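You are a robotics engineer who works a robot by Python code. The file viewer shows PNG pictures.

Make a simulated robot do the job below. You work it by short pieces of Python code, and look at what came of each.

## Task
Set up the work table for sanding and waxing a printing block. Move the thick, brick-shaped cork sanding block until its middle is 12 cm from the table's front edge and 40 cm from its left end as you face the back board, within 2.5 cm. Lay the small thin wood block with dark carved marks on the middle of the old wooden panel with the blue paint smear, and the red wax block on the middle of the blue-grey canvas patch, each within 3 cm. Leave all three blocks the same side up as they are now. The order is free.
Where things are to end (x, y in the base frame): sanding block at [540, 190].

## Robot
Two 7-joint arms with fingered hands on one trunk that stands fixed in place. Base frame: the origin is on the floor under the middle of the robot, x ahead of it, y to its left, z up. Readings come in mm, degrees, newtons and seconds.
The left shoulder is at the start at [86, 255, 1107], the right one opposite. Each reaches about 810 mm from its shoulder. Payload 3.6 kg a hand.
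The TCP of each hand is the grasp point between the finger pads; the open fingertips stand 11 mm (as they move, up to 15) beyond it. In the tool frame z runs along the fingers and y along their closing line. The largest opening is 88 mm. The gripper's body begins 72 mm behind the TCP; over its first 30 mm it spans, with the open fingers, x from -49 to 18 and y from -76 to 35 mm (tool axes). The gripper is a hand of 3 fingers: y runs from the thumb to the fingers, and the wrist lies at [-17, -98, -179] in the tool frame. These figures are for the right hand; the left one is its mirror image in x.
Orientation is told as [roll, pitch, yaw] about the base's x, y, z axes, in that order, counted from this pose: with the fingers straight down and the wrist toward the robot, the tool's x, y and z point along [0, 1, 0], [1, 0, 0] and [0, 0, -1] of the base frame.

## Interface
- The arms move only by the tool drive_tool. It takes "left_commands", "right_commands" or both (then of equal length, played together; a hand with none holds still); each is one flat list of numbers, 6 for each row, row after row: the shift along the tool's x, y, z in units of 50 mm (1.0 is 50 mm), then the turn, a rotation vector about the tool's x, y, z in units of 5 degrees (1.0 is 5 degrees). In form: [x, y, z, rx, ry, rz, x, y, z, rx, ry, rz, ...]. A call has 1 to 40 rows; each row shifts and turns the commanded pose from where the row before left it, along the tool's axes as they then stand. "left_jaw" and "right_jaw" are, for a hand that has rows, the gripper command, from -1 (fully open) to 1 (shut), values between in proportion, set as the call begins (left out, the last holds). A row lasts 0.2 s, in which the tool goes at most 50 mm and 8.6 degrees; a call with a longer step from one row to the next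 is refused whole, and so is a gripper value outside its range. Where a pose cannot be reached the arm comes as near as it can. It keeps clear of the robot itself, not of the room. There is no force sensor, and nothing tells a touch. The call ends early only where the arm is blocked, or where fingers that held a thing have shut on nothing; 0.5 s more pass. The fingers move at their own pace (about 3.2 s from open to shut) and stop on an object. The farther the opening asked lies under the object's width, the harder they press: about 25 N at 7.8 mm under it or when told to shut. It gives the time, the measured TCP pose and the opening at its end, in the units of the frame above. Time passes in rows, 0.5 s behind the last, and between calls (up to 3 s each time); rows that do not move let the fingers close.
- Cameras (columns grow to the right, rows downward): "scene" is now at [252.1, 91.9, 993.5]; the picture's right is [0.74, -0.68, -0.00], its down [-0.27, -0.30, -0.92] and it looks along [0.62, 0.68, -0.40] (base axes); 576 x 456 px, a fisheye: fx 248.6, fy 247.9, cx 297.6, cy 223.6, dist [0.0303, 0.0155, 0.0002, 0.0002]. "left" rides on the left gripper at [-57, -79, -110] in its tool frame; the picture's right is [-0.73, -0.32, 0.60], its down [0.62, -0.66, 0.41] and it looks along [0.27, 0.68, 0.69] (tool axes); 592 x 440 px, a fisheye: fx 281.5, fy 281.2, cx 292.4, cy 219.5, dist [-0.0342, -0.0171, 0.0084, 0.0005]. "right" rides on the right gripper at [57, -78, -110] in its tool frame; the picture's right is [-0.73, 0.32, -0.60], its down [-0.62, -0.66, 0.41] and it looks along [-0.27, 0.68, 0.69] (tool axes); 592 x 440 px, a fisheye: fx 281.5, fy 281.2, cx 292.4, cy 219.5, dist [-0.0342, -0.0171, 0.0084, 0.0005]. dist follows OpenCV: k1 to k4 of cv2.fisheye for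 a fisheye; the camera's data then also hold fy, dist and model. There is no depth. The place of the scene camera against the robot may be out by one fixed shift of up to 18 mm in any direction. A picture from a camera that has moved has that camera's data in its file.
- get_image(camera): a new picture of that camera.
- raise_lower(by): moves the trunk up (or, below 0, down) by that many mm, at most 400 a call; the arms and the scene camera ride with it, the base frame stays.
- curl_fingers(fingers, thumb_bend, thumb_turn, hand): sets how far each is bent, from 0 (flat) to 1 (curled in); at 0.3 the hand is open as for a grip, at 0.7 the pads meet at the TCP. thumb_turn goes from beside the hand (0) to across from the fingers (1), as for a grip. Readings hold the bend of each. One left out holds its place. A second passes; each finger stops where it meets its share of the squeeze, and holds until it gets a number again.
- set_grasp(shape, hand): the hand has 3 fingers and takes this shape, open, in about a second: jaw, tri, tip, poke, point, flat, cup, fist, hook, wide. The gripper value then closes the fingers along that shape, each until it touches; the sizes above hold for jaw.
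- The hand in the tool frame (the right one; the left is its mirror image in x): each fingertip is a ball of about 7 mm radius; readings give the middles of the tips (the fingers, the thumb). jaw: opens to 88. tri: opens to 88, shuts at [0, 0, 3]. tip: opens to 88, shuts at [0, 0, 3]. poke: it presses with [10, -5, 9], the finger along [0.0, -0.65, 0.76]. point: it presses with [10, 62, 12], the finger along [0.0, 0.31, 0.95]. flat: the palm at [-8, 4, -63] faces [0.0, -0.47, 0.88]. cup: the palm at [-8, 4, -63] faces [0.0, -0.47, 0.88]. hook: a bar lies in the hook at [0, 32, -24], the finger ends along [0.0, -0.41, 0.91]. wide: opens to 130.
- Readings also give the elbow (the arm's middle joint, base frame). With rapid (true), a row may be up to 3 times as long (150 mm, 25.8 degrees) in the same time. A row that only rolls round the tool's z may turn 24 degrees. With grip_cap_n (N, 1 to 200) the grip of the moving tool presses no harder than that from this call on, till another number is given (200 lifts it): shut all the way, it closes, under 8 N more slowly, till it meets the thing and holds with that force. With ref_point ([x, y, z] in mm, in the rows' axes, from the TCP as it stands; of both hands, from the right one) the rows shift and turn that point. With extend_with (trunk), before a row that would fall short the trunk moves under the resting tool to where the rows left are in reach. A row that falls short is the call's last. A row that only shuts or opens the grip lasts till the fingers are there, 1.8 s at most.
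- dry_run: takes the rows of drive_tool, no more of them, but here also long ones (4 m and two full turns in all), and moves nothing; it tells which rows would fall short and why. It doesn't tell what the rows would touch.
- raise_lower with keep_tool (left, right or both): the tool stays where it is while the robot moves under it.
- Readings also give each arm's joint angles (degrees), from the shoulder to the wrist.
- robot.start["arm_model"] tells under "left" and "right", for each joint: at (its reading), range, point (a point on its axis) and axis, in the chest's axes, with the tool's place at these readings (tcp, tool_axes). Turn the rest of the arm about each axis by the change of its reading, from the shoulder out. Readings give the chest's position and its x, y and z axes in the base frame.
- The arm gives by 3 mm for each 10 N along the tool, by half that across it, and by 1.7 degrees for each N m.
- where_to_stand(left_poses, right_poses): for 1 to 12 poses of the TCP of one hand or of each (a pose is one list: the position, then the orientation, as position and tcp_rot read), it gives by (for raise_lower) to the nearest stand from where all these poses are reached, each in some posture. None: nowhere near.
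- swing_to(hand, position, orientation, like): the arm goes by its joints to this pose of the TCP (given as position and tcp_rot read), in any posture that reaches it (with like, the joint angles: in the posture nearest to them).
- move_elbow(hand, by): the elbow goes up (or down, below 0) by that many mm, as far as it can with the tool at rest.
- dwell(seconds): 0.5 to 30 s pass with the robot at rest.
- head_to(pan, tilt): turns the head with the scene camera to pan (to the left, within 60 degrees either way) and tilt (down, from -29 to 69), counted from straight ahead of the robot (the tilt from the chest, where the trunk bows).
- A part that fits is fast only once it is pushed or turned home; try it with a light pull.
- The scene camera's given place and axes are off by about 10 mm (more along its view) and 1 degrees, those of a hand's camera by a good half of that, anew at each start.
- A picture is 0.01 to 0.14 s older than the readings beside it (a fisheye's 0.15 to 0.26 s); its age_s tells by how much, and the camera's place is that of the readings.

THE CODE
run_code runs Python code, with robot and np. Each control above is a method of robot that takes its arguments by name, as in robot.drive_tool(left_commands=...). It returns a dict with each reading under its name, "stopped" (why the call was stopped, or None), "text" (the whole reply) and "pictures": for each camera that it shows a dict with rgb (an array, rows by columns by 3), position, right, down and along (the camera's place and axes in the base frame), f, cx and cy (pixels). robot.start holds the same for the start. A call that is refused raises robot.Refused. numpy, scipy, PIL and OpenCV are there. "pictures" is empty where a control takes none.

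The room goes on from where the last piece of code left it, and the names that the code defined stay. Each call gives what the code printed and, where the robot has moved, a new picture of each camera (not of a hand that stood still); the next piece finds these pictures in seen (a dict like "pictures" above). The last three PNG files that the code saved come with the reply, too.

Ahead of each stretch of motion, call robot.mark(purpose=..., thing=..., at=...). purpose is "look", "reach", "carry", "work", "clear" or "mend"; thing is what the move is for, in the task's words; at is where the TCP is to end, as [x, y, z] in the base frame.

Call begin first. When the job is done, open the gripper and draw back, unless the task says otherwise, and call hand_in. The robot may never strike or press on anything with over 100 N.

Request:
begin()

```text
The code runs in /workdir/runs/start0.
time_s: 0.0
left_position: [393.9, 414.9, 1149.3]
left_tcp_rot: [0.0, 0.1, 0.1]
left_gripper_width: 87.5
left_shape: jaw
left_bend: [0.3, 0.3, 0.97]
left_fingertips: [[-9.6, 50.8, 3.7], [9.8, 51.6, 3.0], [0.6, -51.5, 1.2]]
left_joint angles: [28.1, 97.7, 25.1, 119.9, 99.3, -91.5, 32.9]
left_elbow: [94.8, 562.7, 1169.4]
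right_position: [412.5, 28.0, 1055.7]
right_tcp_rot: [-0.1, 0.1, 0.0]
right_gripper_width: 87.8
right_shape: jaw
right_bend: [0.3, 0.3, 0.97]
right_fingertips: [[9.9, 50.9, 3.1], [-9.3, 50.7, 3.6], [-0.6, -50.4, 1.0]]
right_joint angles: [113.6, 7.1, -76.0, 115.4, -107.3, 109.1, -77.5]
right_elbow: [389.7, -265.7, 1186.2]
trunk travel left (down, up): [-252.0, 506.0]
chest position: [70.3, 1.3, 1109.0]
chest axes: [[0.9845, 0.0002, -0.1752], [-0.0004, 1.0, -0.0014], [0.1752, 0.0014, 0.9845]]
head pan, tilt: [47.5, 23.5]
at 0 s; pictures: scene, right, left
```

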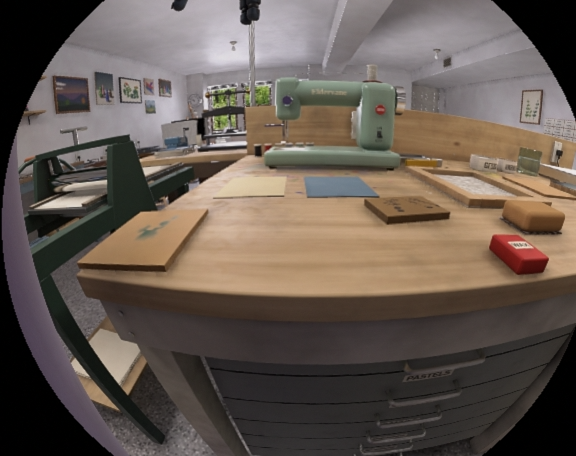

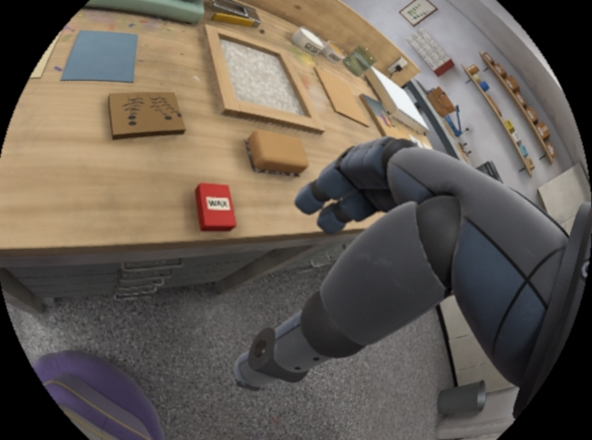

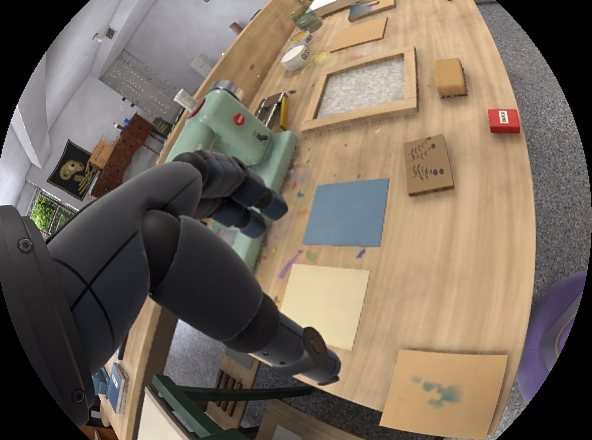

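```python
import numpy as np, cv2, pickle
from PIL import Image
S=robot.start
print(S.keys())
for k,v in S['pictures'].items():
    print(k,{a:(b if a!='rgb' else b.shape) for a,b in v.items()})
    Image.fromarray(v['rgb']).resize((v['rgb'].shape[1]*3,v['rgb'].shape[0]*3),Image.LANCZOS).save(f's_{k}.png')
print(S['arm_model'])
print(S['text'])
```

```text
dict_keys(['stopped', 'text', 'time_s', 'left_position', 'left_tcp_rot', 'left_gripper_width', 'left_shape', 'left_bend', 'left_fingertips', 'left_joint angles', 'left_elbow', 'right_position', 'right_tcp_rot', 'right_gripper_width', 'right_shape', 'right_bend', 'right_fingertips', 'right_joint angles', 'right_elbow', 'trunk travel left (down, up)', 'chest position', 'chest axes', 'head pan, tilt', 'pictures', 'arm_model'])
scene {'position': array([252.1,  91.9, 993.5]), 'right': array([ 0.737 , -0.6759, -0.0014]), 'down': array([-0.2729, -0.2957, -0.9155]), 'along': array([ 0.6183,  0.6751, -0.4023]), 'f': 248.6, 'cx': 297.6, 'cy': 223.6, 'fy': 247.9, 'dist': array([0.0303, 0.0155, 0.0002, 0.0002]), 'model': 'fisheye', 'age_s': 0.214, 'rgb': (456, 576, 3)}
right {'position': array([ 333.8,   85.2, 1164.6]), 'right': array([ 0.3198, -0.7341,  0.599 ]), 'down': array([-0.6658, -0.6239, -0.4093]), 'along': array([ 0.6742, -0.268 , -0.6883]), 'f': 281.5, 'cx': 292.4, 'cy': 219.5, 'fy': 281.2, 'dist': array([-0.0342, -0.0171,  0.0084,  0.0005]), 'model': 'fisheye', 'age_s': 0.177, 'rgb': (440, 592, 3)}
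left {'position': array([ 314.1,  359.1, 1259.5]), 'right': array([-0.3185, -0.7351, -0.5984]), 'down': array([-0.6659,  0.6228, -0.4107]), 'along': array([ 0.6746,  0.2676, -0.6879]), 'f': 281.5, 'cx': 292.4, 'cy': 219.5, 'fy': 281.2, 'dist': array([-0.0342, -0.0171,  0.0084,  0.0005]), 'model': 'fisheye', 'age_s': 0.17, 'rgb': (440, 592, 3)}
{'left': {'at': [28.11, 97.75, 25.07, 119.89, 99.29, -91.51, 32.93], 'range': [[-66.0, 170.0], [-23.0, 147.0], [-147.0, 147.0], [2.0, 144.0], [-164.0, 164.0], [-115.0, 115.0], [-172.0, 172.0]], 'point': [[16.3, 185.1, 0.7], [16.3, 253.1, 0.8], [10.3, 345.8, 12.0], [13.8, 560.5, 61.5], [71.6, 534.6, 134.5], [179.6, 428.0, 258.4], [219.9, 428.1, 221.0]], 'axis': [[0.0002, -1.0, -0.0013], [0.8806, -0.0004, 0.4739], [0.0641, -0.9907, -0.12], [0.7984, 0.1231, -0.5894], [-0.551, 0.544, -0.6328], [-0.3685, -0.839, -0.4004], [-0.7339, -0.0018, 0.6792]], 'slides': [False, False, False, False, False, False, False], 'tcp': [307.6, 411.7, 99.6], 'tool_axes': [[-0.0008, 1.0, 0.0017], [0.9841, 0.0005, 0.1773], [0.1773, 0.0018, -0.9841]]}, 'right': {'at': [113.61, 7.09, -75.99, 115.37, -107.32, 109.06, -77.53], 'range': [[-66.0, 170.0], [-23.0, 147.0], [-147.0, 147.0], [2.0, 144.0], [-164.0, 164.0], [-115.0, 115.0], [-172.0, 172.0]], 'point': [[16.4, -188.1, 0.2], [16.5, -256.1, 0.1], [101.4, -267.7, 37.5], [300.1, -266.7, 132.8], [289.3, -172.9, 153.5], [215.2, 7.8, 168.0], [255.5, 7.9, 130.6]], 'axis': [[0.0002, -1.0, -0.0013], [0.4034, 0.0013, -0.915], [0.9081, -0.1238, 0.4001], [-0.4187, -0.2416, 0.8754], [-0.3785, 0.9227, 0.0736], [-0.6634, -0.215, -0.7167], [0.7337, 0.0012, -0.6795]], 'slides': [False, False, False, False, False, False, False], 'tcp': [343.1, 24.8, 9.2], 'tool_axes': [[-0.0003, 1.0, 0.0015], [0.9842, 0.0, 0.177], [0.177, 0.0015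, -0.9842]]}}
time_s: 0.0
left_position: [393.9, 414.9, 1149.3]
left_tcp_rot: [0.0, 0.1, 0.1]
left_gripper_width: 87.5
left_shape: jaw
left_bend: [0.3, 0.3, 0.97]
left_fingertips: [[-9.6, 50.8, 3.7], [9.8, 51.6, 3.0], [0.6, -51.5, 1.2]]
left_joint angles: [28.1, 97.7, 25.1, 119.9, 99.3, -91.5, 32.9]
left_elbow: [94.8, 562.7, 1169.4]
right_position: [412.5, 28.0, 1055.7]
right_tcp_rot: [-0.1, 0.1, 0.0]
right_gripper_width: 87.8
right_shape: jaw
right_bend: [0.3, 0.3, 0.97]
right_fingertips: [[9.9, 50.9, 3.1], [-9.3, 50.7, 3.6], [-0.6, -50.4, 1.0]]
right_joint angles: [113.6, 7.1, -76.0, 115.4, -107.3, 109.1, -77.5]
right_elbow: [389.7, -265.7, 1186.2]
trunk travel left (down, up): [-252.0, 506.0]
chest position: [70.3, 1.3, 1109.0]
chest axes: [[0.9845, 0.0002, -0.1752], [-0.0004, 1.0, -0.0014], [0.1752, 0.0014, 0.9845]]
head pan, tilt: [47.5, 23.5]
at 0 s; pictures: s_scene.png, s_right.png, s_left.png
```

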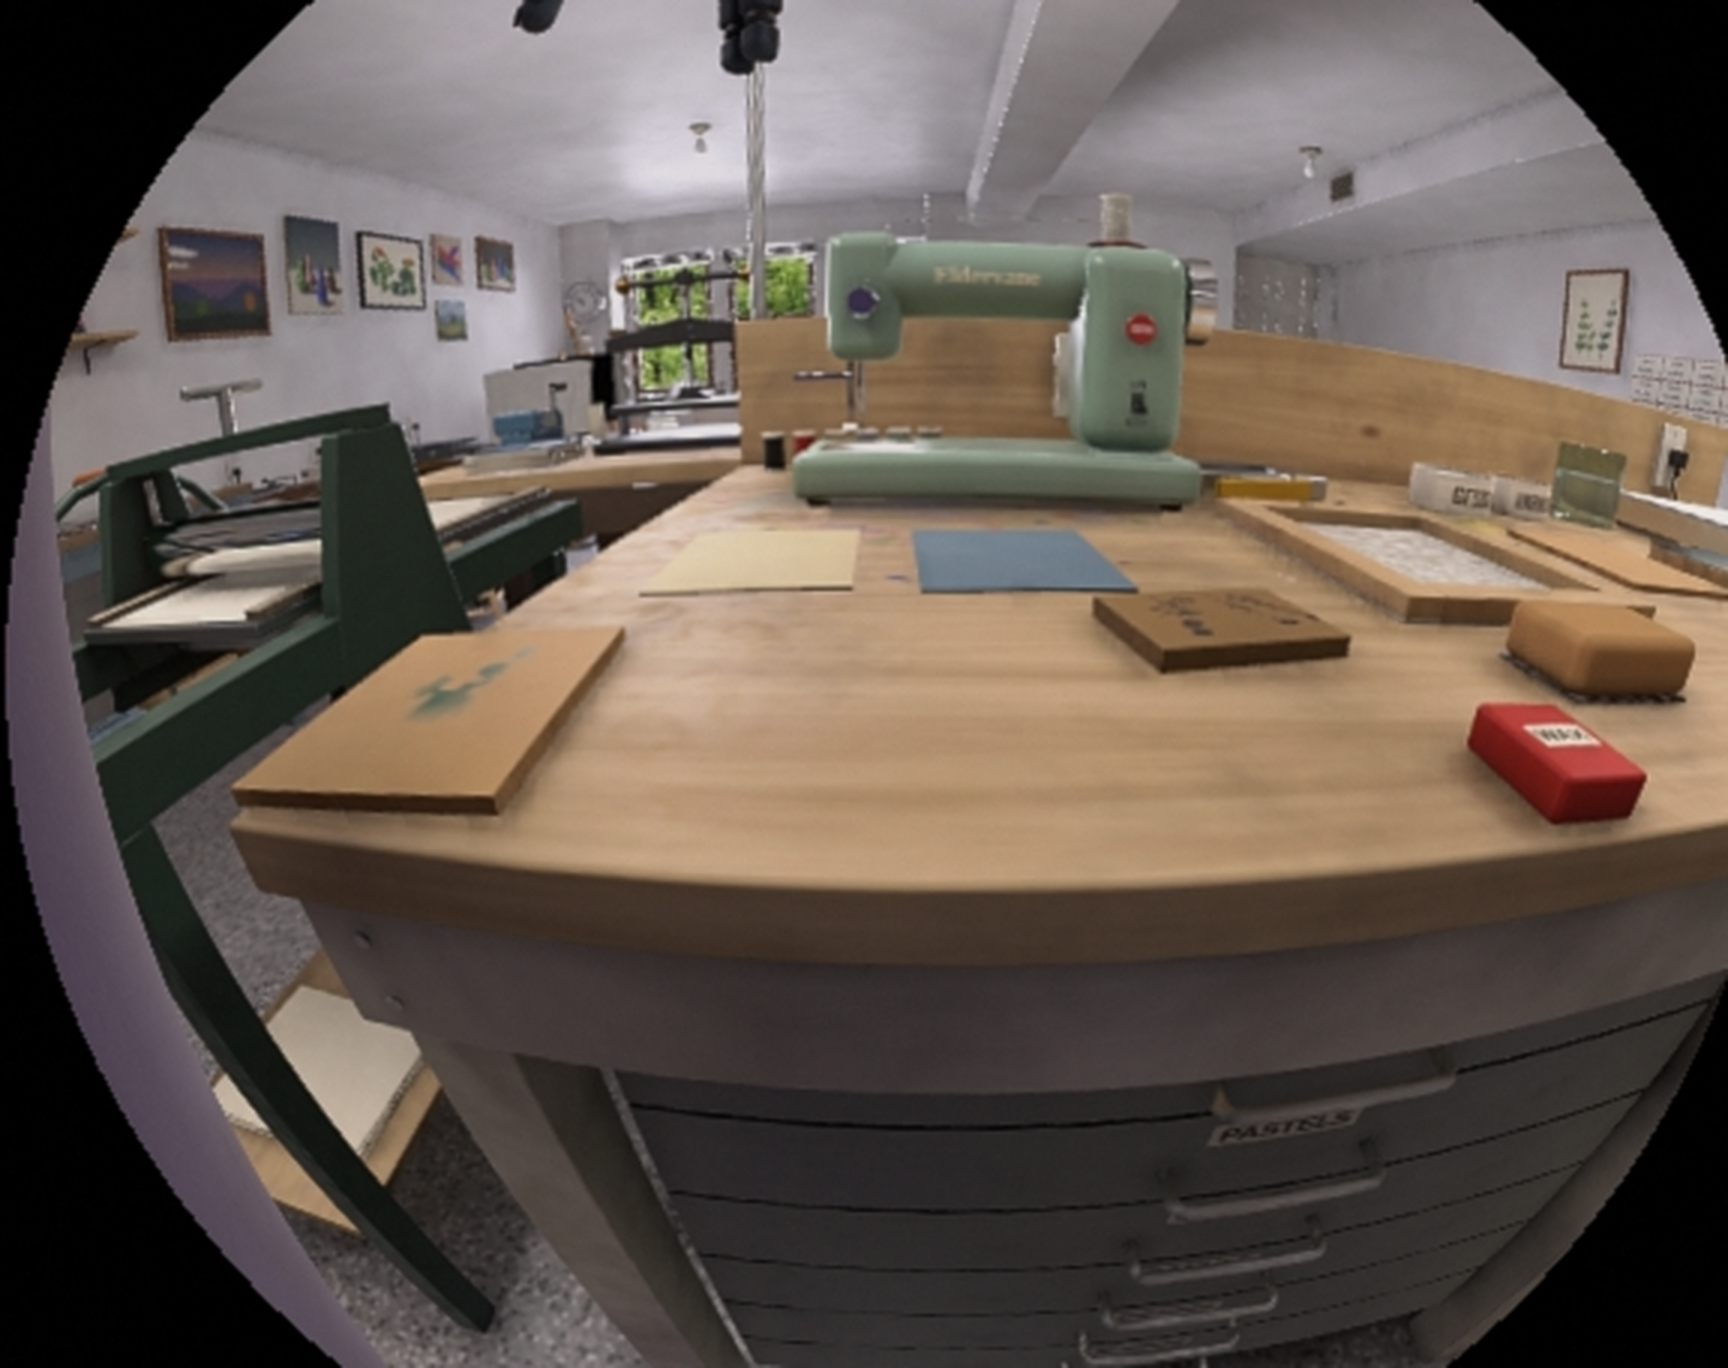

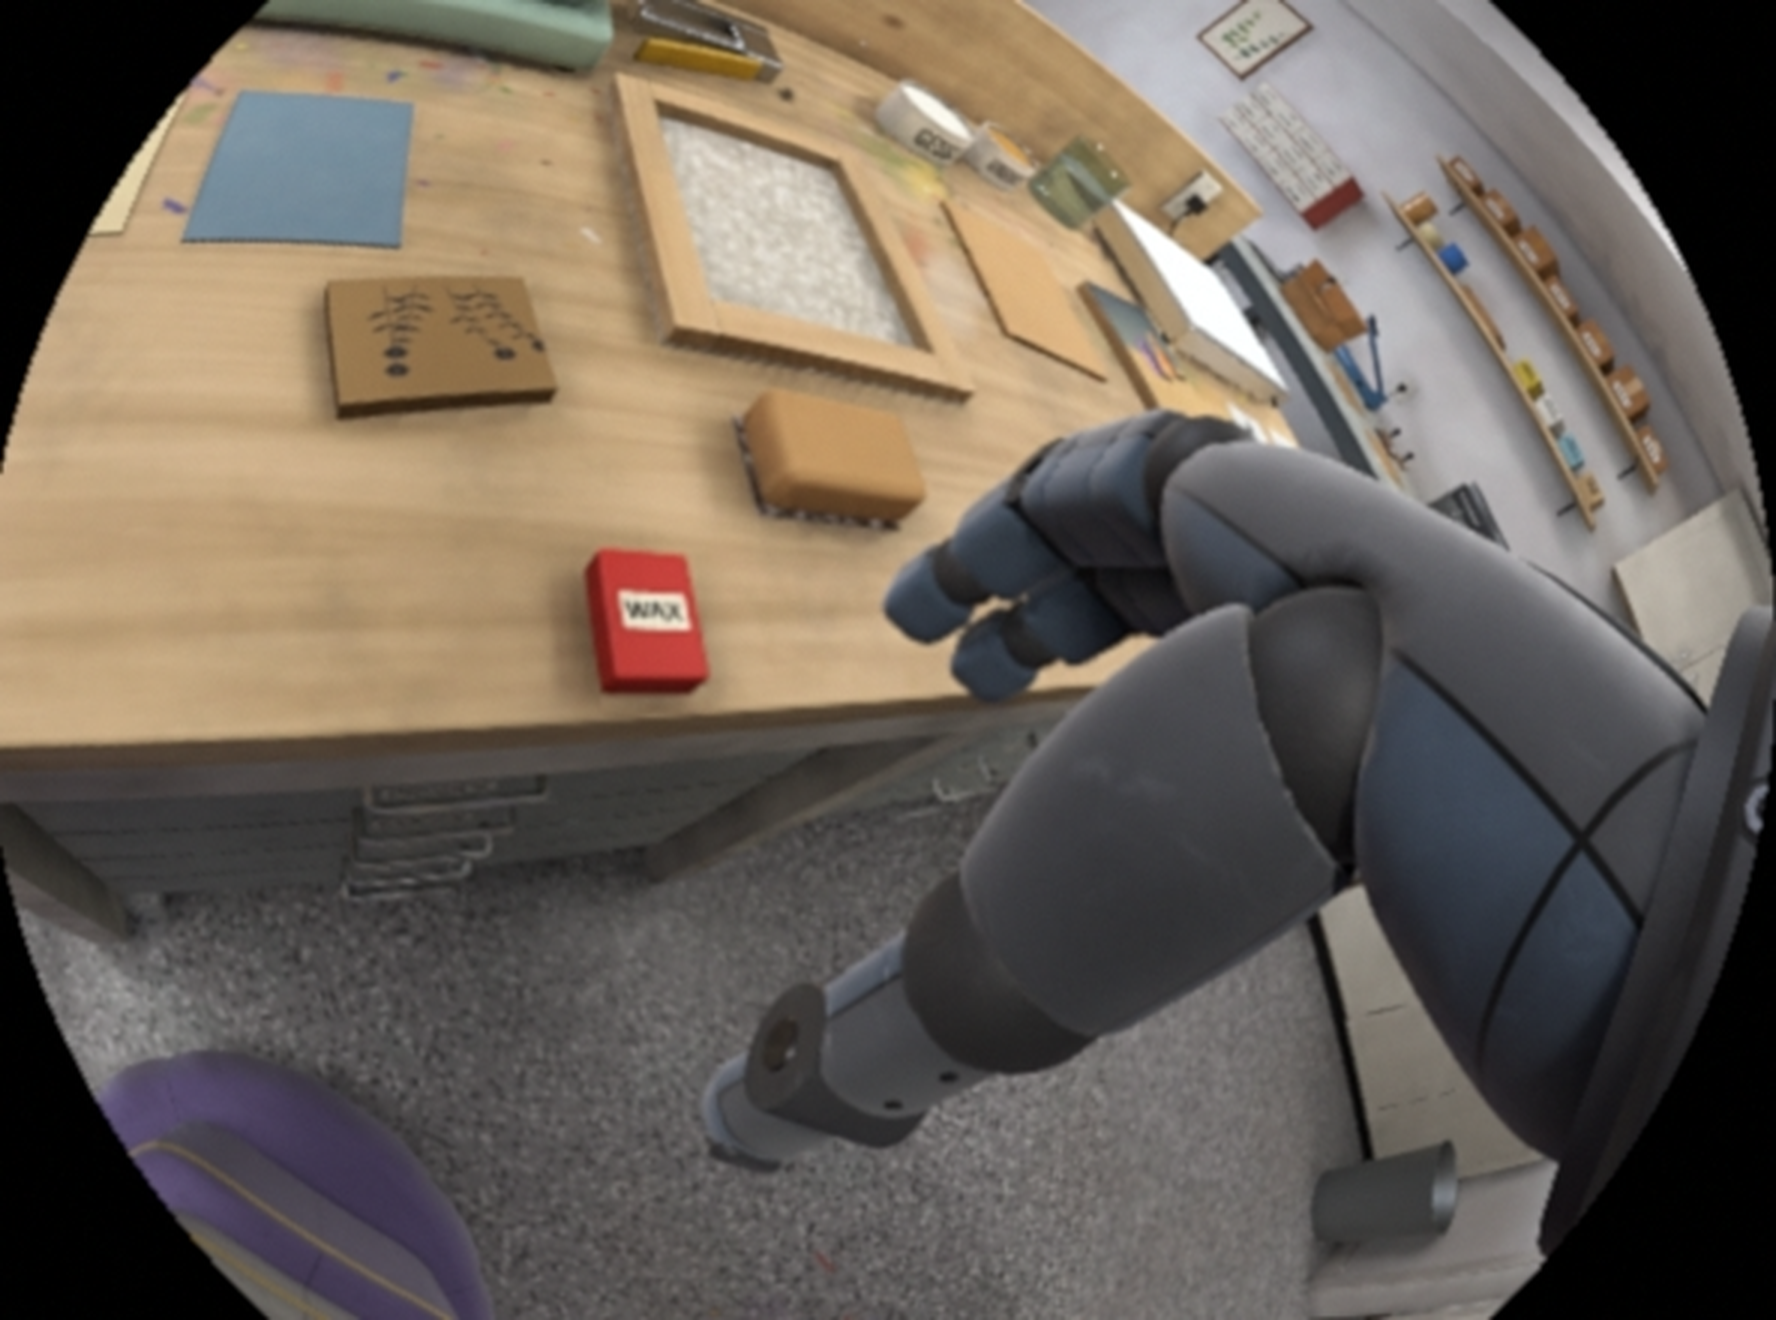

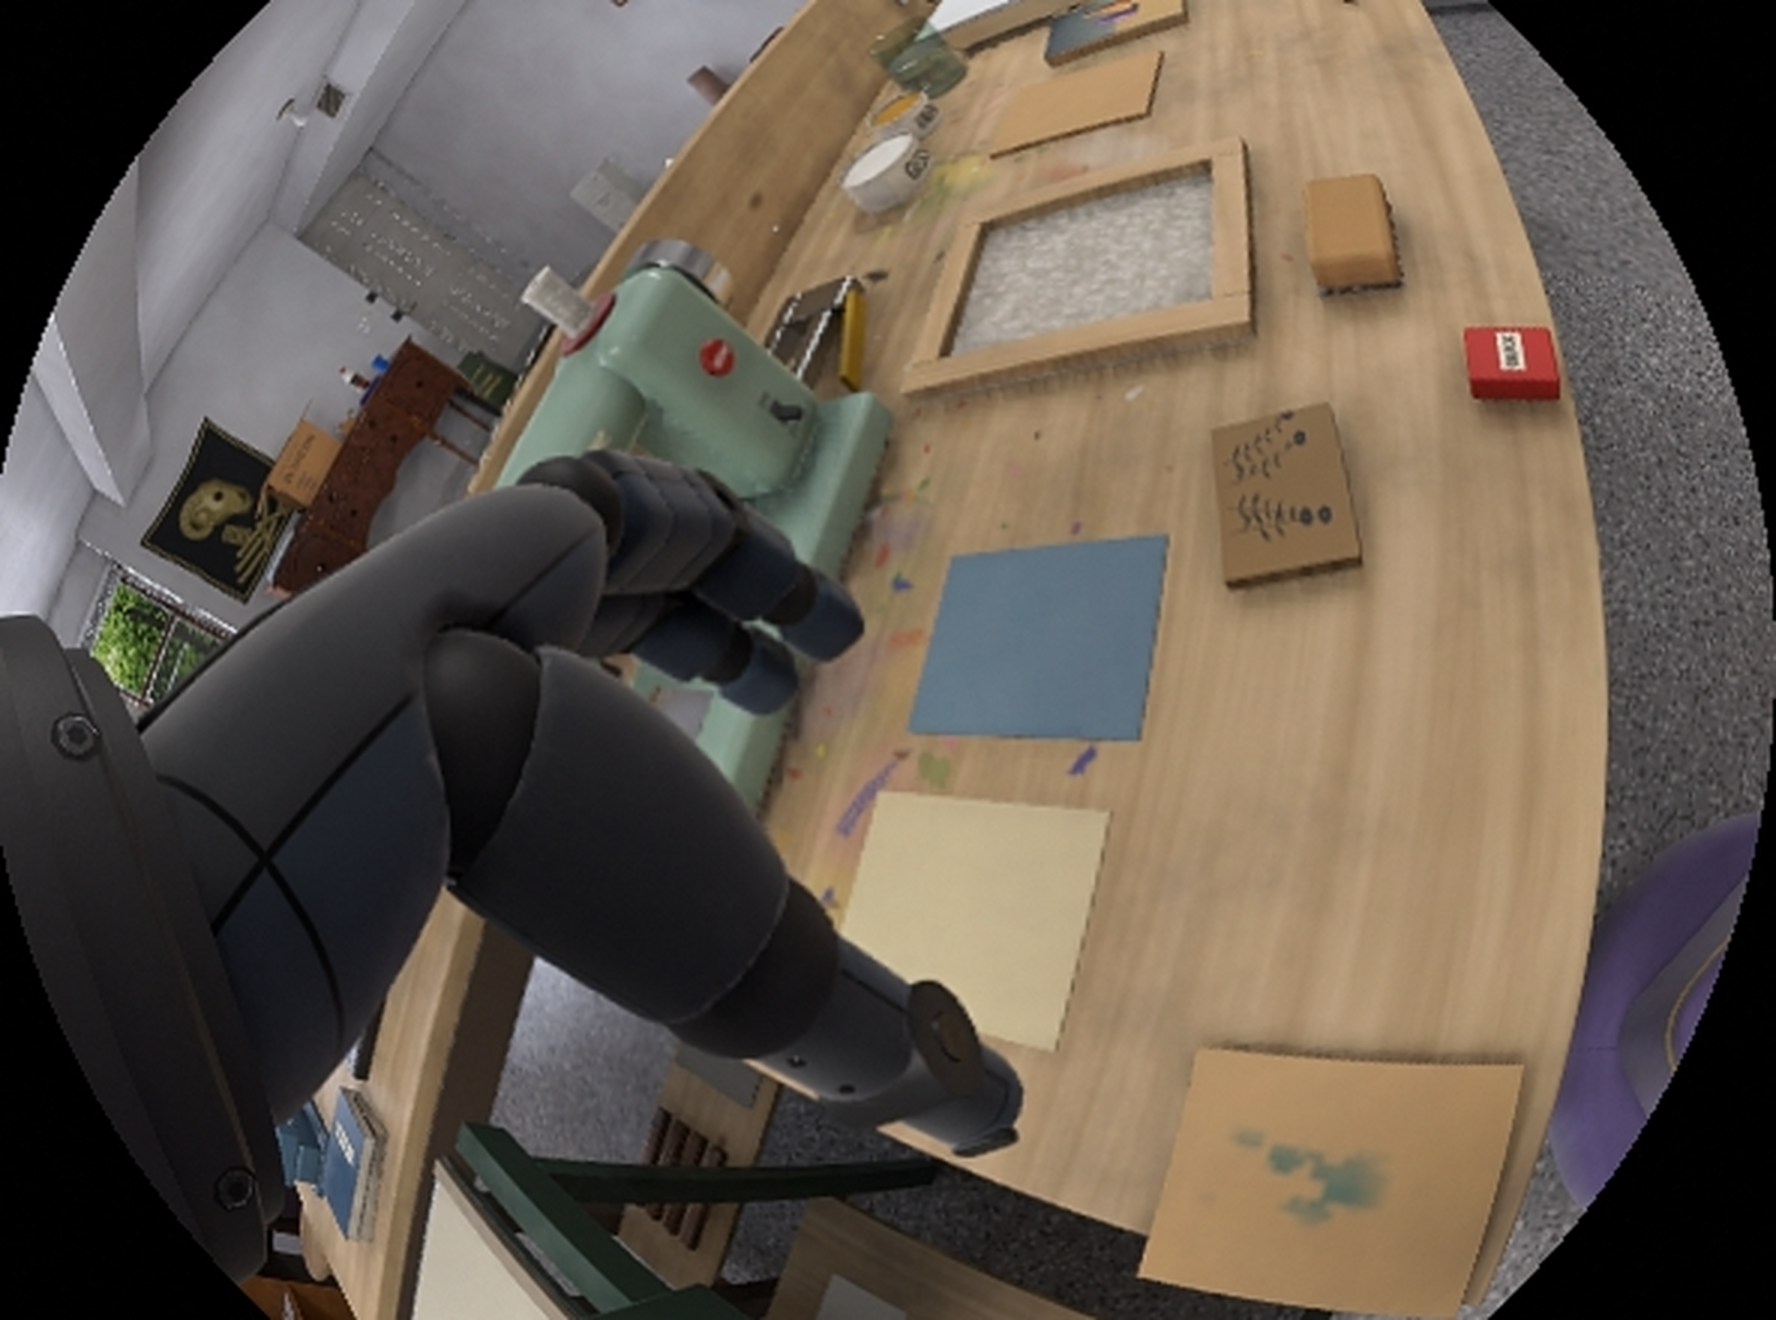

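```python
from scipy.optimize import least_squares
from scipy.spatial.transform import Rotation as Rot
def ray(c,u,v):
    x=(u-c['cx'])/c['f']; y=(v-c['cy'])/c['fy']
    td=np.hypot(x,y); k=c['dist']; t=td
    for _ in range(30):
        t=t-(t*(1+k[0]*t**2+k[1]*t**4+k[2]*t**6+k[3]*t**8)-td)/(1+3*k[0]*t**2+5*k[1]*t**4+7*k[2]*t**6+9*k[3]*t**8)
    s=np.sin(t)/max(td,1e-9)
    d=c['right']*x*s+c['down']*y*s+c['along']*np.cos(t)
    return d/np.linalg.norm(d)
def proj(c,P):
    P=np.asarray(P,float)-c['position']
    x=P@c['right'];y=P@c['down'];z=P@c['along']
    r=np.hypot(x,y);t=np.arctan2(r,z);k=c['dist']
    td=t*(1+k[0]*t**2+k[1]*t**4+k[2]*t**6+k[3]*t**8)
    s=td/np.maximum(r,1e-9)
    return np.stack([c['cx']+c['f']*x*s,c['cy']+c['fy']*y*s],-1)
def onz(c,u,v,z):
    d=ray(c,u,v); return c['position']+d*(z-c['position'][2])/d[2]
def tri(obs):
    A=np.zeros((3,3));b=np.zeros(3)
    for c,u,v in obs:
        d=ray(c,u,v);M=np.eye(3)-np.outer(d,d);A+=M;b+=M@c['position']
    P=np.linalg.solve(A,b)
    return P,[np.round(proj(c,P)-[u,v],1) for c,u,v in obs]
P0=S['pictures']; cs,cr,cl=P0['scene'],P0['right'],P0['left']
q=lambda X,Y:((X+.5)/3-.5,(Y+.5)/3-.5)
pts={
'blueFL':dict(s=(920,591),r=(184,240),l=(1141,739)),
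'blueFR':dict(s=(1137,589),r=(400,246),l=(1168,535)),
'blueBR':dict(s=(1078,531),r=(413,102),l=(948,555)),
'blueBL':dict(s=(912,531),r=(239,91),l=(909,731)),
'woodFL':dict(s=(1163,652),r=(338,404),l=(1361,560)),
'woodFR':dict(s=(1350,636),r=(555,389),l=(1329,403)),
'woodBR':dict(s=(1268,588),r=(523,277),l=(1212,430)),
'woodBL':dict(s=(1093,597),r=(328,281),l=(1226,581)),
'yelFR':dict(s=(853,588),r=(122,232),l=(1109,812)),
'yelFL':dict(s=(641,593),l=(1056,1050)),
'yelBR':dict(s=(860,531),l=(878,793)),
'panFR':dict(s=(495,797),l=(1523,1066)),
'panBR':dict(s=(624,627),l=(1197,1049)),
'panBL':dict(s=(421,635),l=(1139,1276)),
'frameFL':dict(s=(1410,599),r=(673,329),l=(1251,321)),
'frameFR':dict(s=(1655,607),r=(974,390),l=(1242,138)),
'frameBL':dict(s=(1217,500),r=(615,73),l=(906,373)),
}
C={'s':cs,'r':cr,'l':cl}
for n,o in pts.items():
    P,e=tri([(C[k],*q(*v)) for k,v in o.items()]); print(n,P.round(1),e)
def crop(c,x0,y0,x1,y1,sc,name):
    im=Image.fromarray(c['rgb'][y0:y1,x0:x1]).resize(((x1-x0)*sc,(y1-y0)*sc),Image.BICUBIC); im.save(name)
crop(cs,355,180,576,290,7,'a.png');crop(cr,95,80,325,245,7,'b.png');crop(cl,390,45,540,205,8,'c.png')
```

```text
blueFL [537.7 395.5 863.2] [array([-5.6, -0.6]), array([2.1, 2.3]), array([-0.6, -3.7])]
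blueFR [633.1 308.6 863.7] [array([-6.4,  0.3]), array([2.4, 1.9]), array([ 0.2, -4.1])]
blueBR [744.9 429.3 862.3] [array([-5.4, -0.1]), array([2.4, 1.9]), array([ 0.1, -3.4])]
blueBL [643.7 513.6 863.6] [array([-4.5, -0.8]), array([1.6, 2.4]), array([-0.7, -3.2])]
woodFL [529.5 238.6 872.3] [array([-10.2,   0.5]), array([4. , 2.1]), array([ 0.7, -5. ])]
woodFR [618.8 176.4 874.2] [array([-8.4,  1.3]), array([3.4, 1.3]), array([ 1.3, -4.1])]
woodBR [664.7 240.5 874.4] [array([-8. ,  0.8]), array([3.1, 2. ]), array([ 0.8, -4.6])]
woodBL [574.9 303.7 872.8] [array([-7.3, -0.1]), array([3. , 2.2]), array([ 0.1, -4.1])]
yelFR [515.  431.3 862. ] [array([-6.1, -0.7]), array([2.5, 2. ]), array([-0.5, -3.8])]
yelFL [420.1 517.7 858.2] [array([-3.4,  0.7]), array([-0.5, -4. ])]
yelBR [627.2 553.  855.1] [array([-3.1,  1.1]), array([-0.1, -4.1])]
panFR [277.4 328.2 862. ] [array([-5. ,  0.9]), array([-1.1, -3.4])]
panBR [380.8 451.6 863.3] [array([-4. ,  0.8]), array([-0.7, -4.3])]
panBL [285.7 527.4 865.1] [array([-2.2,  0.2]), array([-0.5, -2.2])]
frameFL [708. 162. 879.] [array([-6.8,  1.2]), array([3., 1.]), array([ 1.3, -3.3])]
frameFR [884.1  -3.6 882.2] [array([-5.4,  1.8]), array([1. , 0.6]), array([ 1.1, -3.4])]
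frameBL [908.7 374.4 884.7] [array([-2.1, -1.3]), array([2.8, 1.5]), array([0.4, 1.1])]
at 0 s; pictures: a.png, b.png, c.png
```

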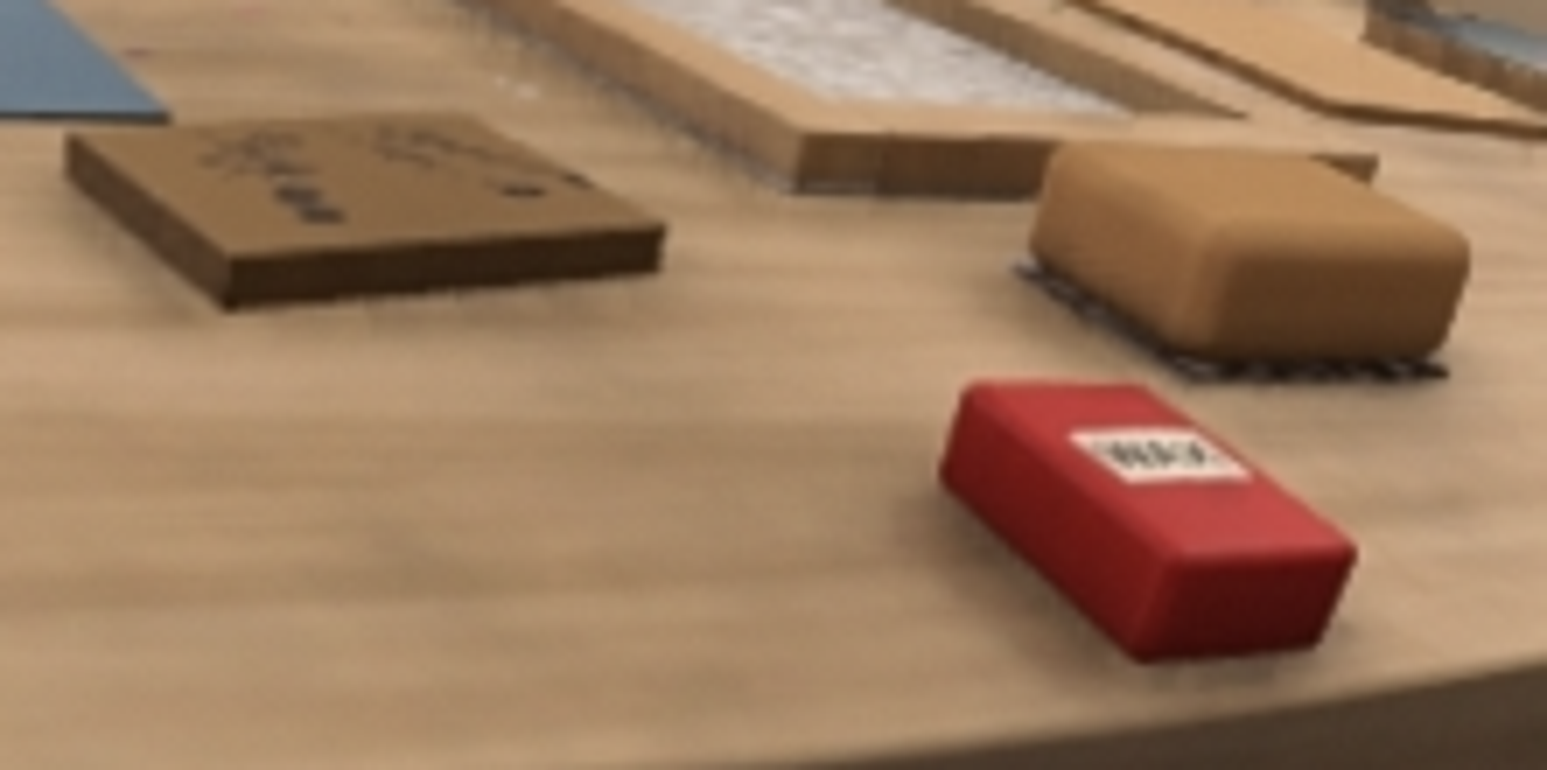

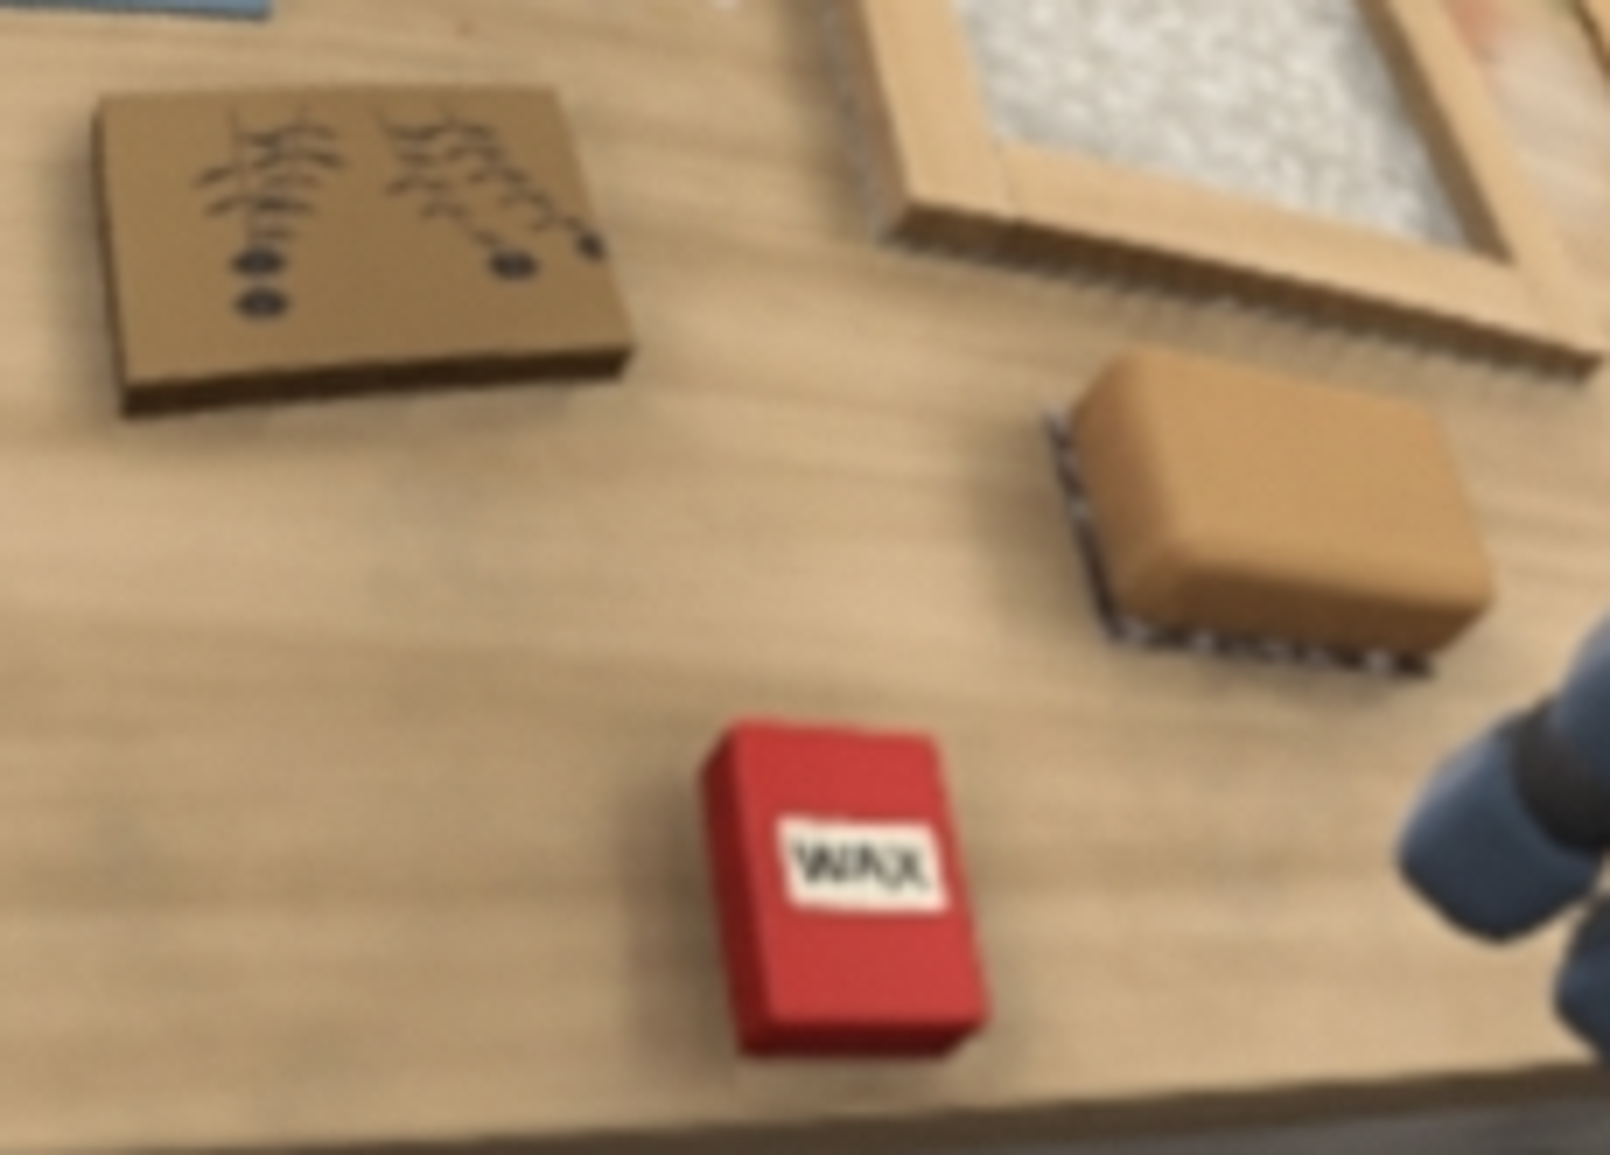

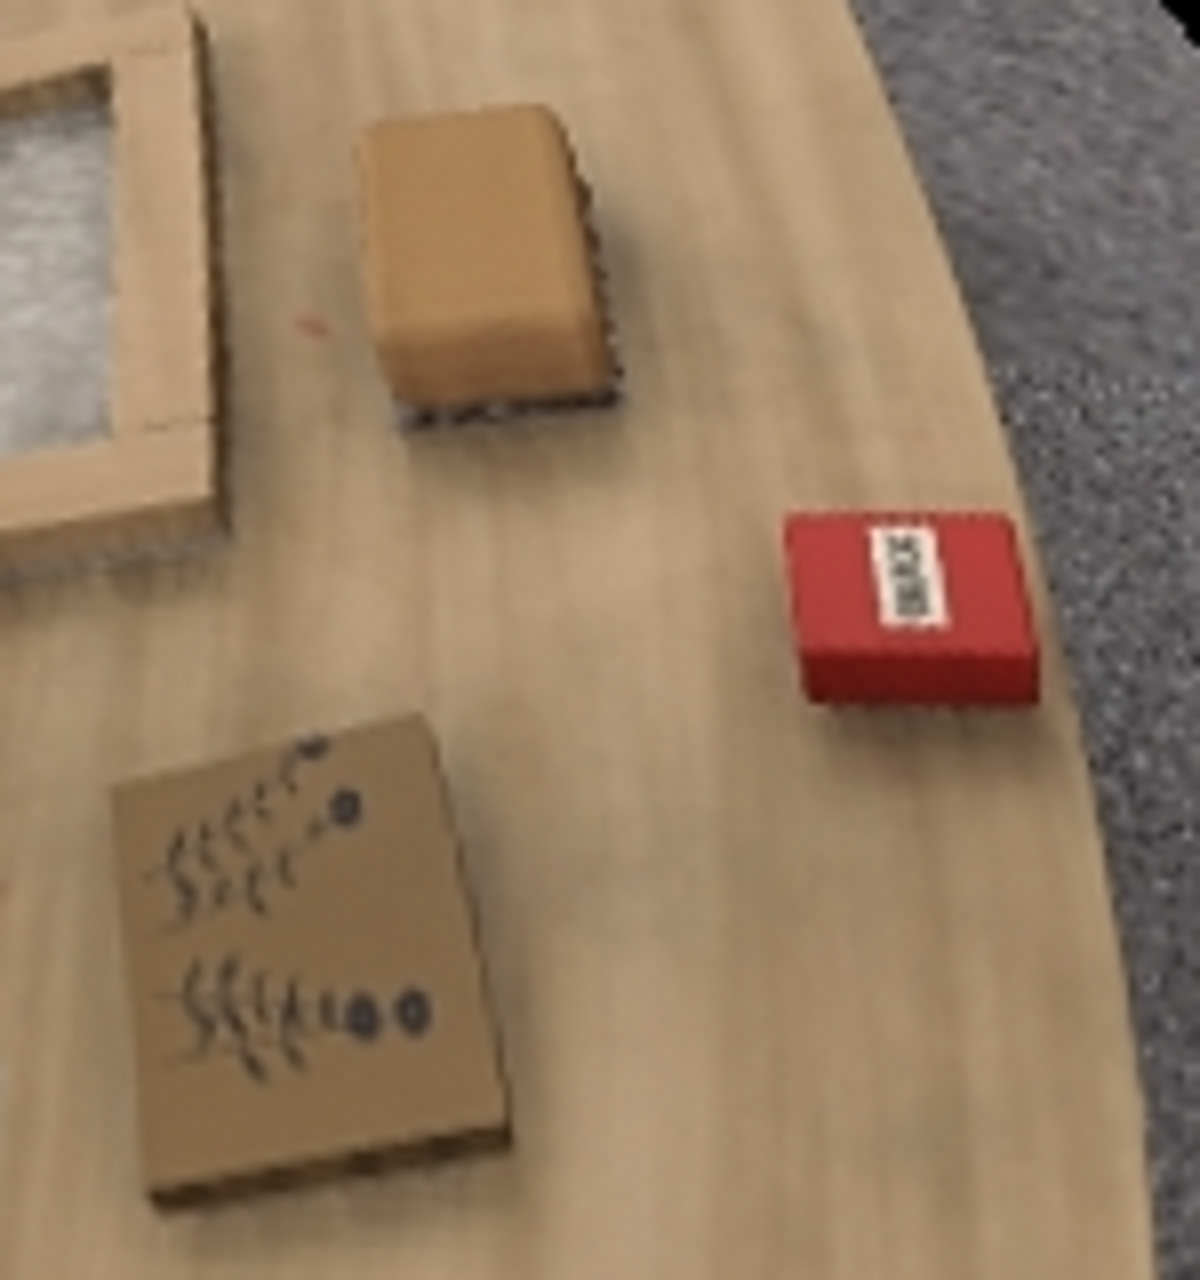

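```python
obs={n:{k:q(*v) for k,v in o.items()} for n,o in pts.items()}
del obs['frameBL']
qa=lambda X,Y:(355+(X+.5)/7-.5,180+(Y+.5)/7-.5)
qb=lambda X,Y:(95+(X+.5)/7-.5,80+(Y+.5)/7-.5)
qc=lambda X,Y:(390+(X+.5)/8-.5,45+(Y+.5)/8-.5)
obs.update({
'woodFL':dict(s=qa(229,258),r=qb(125,385),l=qc(510,1122)),
'woodFR':dict(s=qa(667,221),r=qb(634,346),l=qc(423,711)),
'woodBR':dict(s=qa(470,111),r=qb(555,87),l=qc(110,786)),
'woodBL':dict(s=qa(66,134),r=qb(102,95),l=qc(151,1190)),
'woodFLb':dict(s=qa(227,309),r=qb(122,418),l=qc(511,1146)),
'woodFRb':dict(s=qa(660,270),r=qb(621,378)),
'dot1':dict(s=qa(321,214),r=qb(262,302),l=qc(413,1012)),
'dot2':dict(s=qa(295,196),r=qb(259,262),l=qc(364,1019)),
'dot3':dict(s=qa(523,190),r=qb(513,265),l=qc(344,807)),
'lab1':dict(s=qa(1068,433),r=qb(778,820),l=qc(883,627)),
'lab2':dict(s=qa(1195,430),r=qb(930,825),l=qc(869,526)),
'lab3':dict(s=qa(1252,477),r=qb(948,909),l=qc(933,526)),
'lab4':dict(s=qa(1122,482),r=qb(790,904),l=qc(948,627)),
'waxFL':dict(s=qa(1172,560),r=qb(768,1020),l=qc(1037,652)),
'waxFR':dict(s=qa(1360,546),r=qb(991,1021),l=qc(1010,512)),
'waxBR':dict(s=qa(1142,384),r=qb(934,733),l=qc(783,512)),
'waxBL':dict(s=qa(968,381),r=qb(733,719),l=qc(800,650)),
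'waxFLb':dict(s=qa(1138,664),r=qb(739,1058),l=qc(1038,705)),
'waxBLb':dict(s=qa(936,483),r=qb(698,772),l=qc(806,703)),
'sandFLb':dict(s=qa(1187,381),r=qb(1110,640),l=qc(622,404)),
'sandBLb':dict(s=qa(1010,268),r=qb(1040,408),l=qc(400,430)),
'sandFRb':dict(s=qa(1449,376),r=qb(1437,678)),
'frameFL':dict(s=qa(803,132),r=qb(910,204),l=qc(213,495)),
'frameFR':dict(s=qa(1379,155),r=qb(1606,354),l=qc(194,8)),
})
groups={'T':['woodFLb','woodFRb','waxFLb','waxBLb','sandFLb','sandBLb','sandFRb'],
'cloth':['blueFL','blueFR','blueBR','blueBL','yelFR','yelFL','yelBR'],
'wood':['woodFL','woodFR','woodBR','woodBL','dot1','dot2','dot3'],
'wax':['lab1','lab2','lab3','lab4'],'wax2':['waxFL','waxFR','waxBR','waxBL'],'pan':['panFR','panBR','panBL'],'frame':['frameFL','frameFR']}
def adj(c,p):
    # p: shift and turn in the camera's own axes
    A=np.stack([c['right'],c['down'],c['along']],1)
    U,_,Vt=np.linalg.svd(A);A=U@Vt
    B=A@Rot.from_rotvec(np.radians(p[3:6])).as_matrix()
    d=dict(c);d['position']=c['position']+A@p[:3];d['right'],d['down'],d['along']=B[:,0],B[:,1],B[:,2];return d
def BA(obs,C,groups,verbose=True):
    names=list(obs); X0=np.array([tri([(C[k],*v) for k,v in obs[n].items()])[0] for n in names])
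    gi={n:g for g,l in groups.items() for n in l}; gs=list(groups)
    g0=[np.mean([X0[names.index(n)][2] for n in groups[g]]) for g in gs]
    def unpack(x): return {k:x[i*6:i*6+6] for i,k in enumerate('srl')},dict(zip(gs,x[18:18+len(gs)])),x[18+len(gs):].reshape(-1,3)
    def res(x):
        cp,gz,X=unpack(x); r=[]
        CC={k:adj(C[k],cp[k[0]]) for k in C}
        for k in 'srl':
            sp,sr=(10,0.7) if k=='s' else (3.5,0.4)
            r+=list(cp[k][:3]/sp)+list(cp[k][3:]/sr)
        for n,P in zip(names,X):
            for k,v in obs[n].items(): r+=list((proj(CC[k],P)-v)/0.5)
            if n in gi: r.append((P[2]-gz[gi[n]])/0.5)
        r.append((gz['cloth']-gz['T']-1.5)/0.7)
        return np.array(r)
    s=least_squares(res,np.r_[np.zeros(18),g0,X0.ravel()],loss='soft_l1',f_scale=2)
    cp,gz,X=unpack(s.x); cov=np.linalg.inv(s.jac.T@s.jac); sd=np.sqrt(np.diag(cov))
    if verbose:
        print('cost',s.cost,len(s.fun)-len(s.x));print({k:v.round(2) for k,v in cp.items()});print({k:round(v,1) for k,v in gz.items()},sd[18].round(1))
        for i,(n,P) in enumerate(zip(names,X)): print(n,P.round(1),sd[18+len(gs)+3*i:][:3].round(1),max(np.abs(proj(adj(C[k],cp[k[0]]),P)-v).max() for k,v in obs[n].items()).round(1))
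    return cp,gz,dict(zip(names,X))
cp,gz,X=BA(obs,C,groups)
```

```text
cost 30.576487195104864 116
{'s': array([-14.83,   1.87,   6.22,   0.47,  -0.14,   0.73]), 'r': array([-0.43, -0.48,  2.05, -0.04,  0.23, -0.65]), 'l': array([ 0.22, -1.19, -2.4 ,  0.22,  0.19,  0.03])}
{'T': np.float64(862.8), 'cloth': np.float64(864.3), 'wood': np.float64(874.4), 'wax': np.float64(882.4), 'wax2': np.float64(881.3), 'pan': np.float64(869.9), 'frame': np.float64(880.3)} 6.3
blueFL [531.9 395.1 864.4] [5.  4.2 6.3] 1.0
blueFR [627.2 310.1 864.4] [6.4 3.5 6.3] 0.4
blueBR [736.  428.6 864.2] [8.4 5.1 6.4] 0.7
blueBL [636.9 512.1 864.4] [6.8 6.1 6.4] 0.3
woodFL [524.5 239.9 874.2] [4.7 2.9 6.1] 0.3
woodFR [615.5 179.1 874.5] [6.2 3.1 6.1] 0.3
woodBR [659.9 243.5 874.5] [6.9 3.2 6.1] 0.6
woodBL [569.1 304.8 874.2] [5.4 3.3 6.1] 0.6
yelFR [508.6 429.8 864.1] [4.7 4.7 6.3] 0.2
yelFL [412.8 514.8 864.4] [3.7 5.9 6.3] 0.2
yelBR [613.8 548.4 864.1] [6.5 6.7 6.4] 0.5
panFR [272.7 326.7 869.7] [3.  3.3 6.2] 0.5
panBR [373.8 449.4 869.8] [3.3 4.8 6.2] 0.2
panBL [281.7 524.2 870.3] [3.4 5.9 6.2] 0.7
frameFL [703.8 165.6 880.2] [7.7 3.4 6.2] 0.4
frameFR [882.1  -1.3 880.4] [11.4  5.6  6.2] 0.5
woodFLb [526.4 240.1 862.9] [4.8 2.9 6.3] 0.4
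woodFRb [617.1 178.7 863. ] [6.3 3.1 6.4] 0.3
dot1 [559.3 237.1 874.4] [5.2 2.9 6.1] 0.1
dot2 [565.9 245.8 874.4] [5.3 3.  6.1] 0.3
dot3 [610.2 210.9 874.4] [6.1 3.  6.1] 0.2
lab1 [543.3  89.8 882.4] [5.1 3.6 6. ] 0.4
lab2 [564.4  67.5 882.5] [5.5 3.9 6.1] 0.4
lab3 [552.4  56.5 882.3] [5.3 4.  6.1] 0.4
lab4 [531.3  79.2 882.2] [4.9 3.7 6. ] 0.2
waxFL [511.1  69.9 881.2] [4.6 3.8 6.1] 0.5
waxFR [540.4  38.1 881.4] [5.1 4.2 6.1] 0.2
waxBR [583.5  77.5 881.3] [5.8 3.8 6.1] 0.5
waxBL [554.7 108.3 881.4] [5.3 3.4 6.1] 0.4
waxFLb [512.4  68.8 863. ] [4.7 3.8 6.3] 0.2
waxBLb [554.6 108.1 862.6] [5.3 3.4 6.3] 0.4
sandFLb [654.4  61.2 862.7] [7.  4.1 6.4] 0.3
sandBLb [697.5 107.6 862.9] [7.7 3.8 6.4] 0.8
sandFRb [723.7  -9.4 862.8] [8.5 5.3 6.4] 0.4
at 0 s; pictures: none, as the robot has not moved
```

```python
R0=np.array([[0,1,0],[1,0,0],[0,0,-1.]]).T
def Rof(rpy): return Rot.from_euler('xyz',rpy,degrees=True).as_matrix()@R0
def rpyof(R): return Rot.from_matrix(R@R0.T).as_euler('xyz',degrees=True)
last=S
def pose(h,r=None):
    r=r or last
    return np.array(r[h+'_position'],float),Rof(r[h+'_tcp_rot'])
def rows_from(poses):
    out=[]
    for (p,R),(p2,R2) in zip(poses[:-1],poses[1:]):
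        out+=list(R.T@(p2-p)/50)+list(np.degrees(Rot.from_matrix(R.T@R2).as_rotvec())/5)
    return [float(x) for x in out]
def W(p,rpy): return (np.array(p,float),Rof(rpy))
def ortho(c,z,x0=150,x1=1000,y0=-150,y1=800,s=1.0,grid=100):
    xs=np.arange(x1,x0,-1/s);ys=np.arange(y1,y0,-1/s)
    XX,YY=np.meshgrid(xs,ys,indexing='ij');uv=proj(c,np.stack([XX,YY,np.full_like(XX,z)],-1)).astype(np.float32)
    im=cv2.remap(c['rgb'],uv[...,0],uv[...,1],cv2.INTER_CUBIC)
    if grid:
        for x in range(int(np.ceil(x0/grid))*grid,int(x1),grid):
            for y in range(int(np.ceil(y0/grid))*grid,int(y1),grid):
                cv2.drawMarker(im,(int((y1-y)*s),int((x1-x)*s)),(0,255,255),cv2.MARKER_CROSS,7)
                cv2.putText(im,f'{x},{y}',(int((y1-y)*s)+3,int((x1-x)*s)-3),0,0.35,(0,255,255))
    return im
Image.fromarray(ortho(adj(cl,cp['l']),863,s=1.2)).save('a.png')
Image.fromarray(ortho(adj(cs,cp['s']),863,s=1.2)).save('b.png')
print(robot.where_to_stand(left_poses=[[592,242,874,0,0,55.5],[277,425,882,0,0,-39.5],[548,73,878,0,0,-48],[633,411,880,0,0,-42]],right_poses=[[711,49,882,0,0,46],[540,190,882,0,0,46]])['text'])
ps=[pose('left'),W([580,250,960],[0,0,55.5]),W([592,242,874],[0,0,55.5]),W([592,242,930],[0,0,55.5]),W([277,425,930],[0,0,-39.5]),W([277,425,882],[0,0,-39.5]),W([277,425,960],[0,0,-39.5]),W([548,73,960],[0,0,-48]),W([548,73,878],[0,0,-48]),W([548,73,950],[0,0,-48]),W([633,411,950],[0,0,-42]),W([633,411,880],[0,0,-42])]
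print(robot.dry_run(left_commands=rows_from(ps))['text'])
ps=[pose('right'),W([705,45,960],[0,0,46]),W([711,49,882],[0,0,46]),W([711,49,930],[0,0,46]),W([540,190,930],[0,0,46]),W([540,190,882],[0,0,46])]
print(robot.dry_run(right_commands=rows_from(ps))['text'])
```

```text
by: -200.0
left hand would fall short: row 2, 3, 8 (row 2: joint 1, 2 at its end (1 is at the shoulder); short by 34.0 mm and 0.0 degrees; another posture of the arm reaches the last pose; with extend_with the robot looks for a place from which the rows are in reach)
left fingertips at the last pose, as now bent (base frame): [[663.0, 368.0, 880.0], [676.0, 383.0, 880.0], [594.0, 444.0, 882.0]]
right hand would fall short: row 1, 2, 3, 4 (row 1: joint 7 at its end (1 is at the shoulder); short by 31.0 mm and 4.0 degrees; another posture of the arm reaches the last pose; with extend_with the robot looks for a place from which the rows are in reach)
right fingertips at the last pose, as now bent (base frame): [[567.0, 233.0, 881.0], [582.0, 219.0, 881.0], [504.0, 152.0, 883.0]]
at 0 s; pictures: scene, a.png, b.png
```

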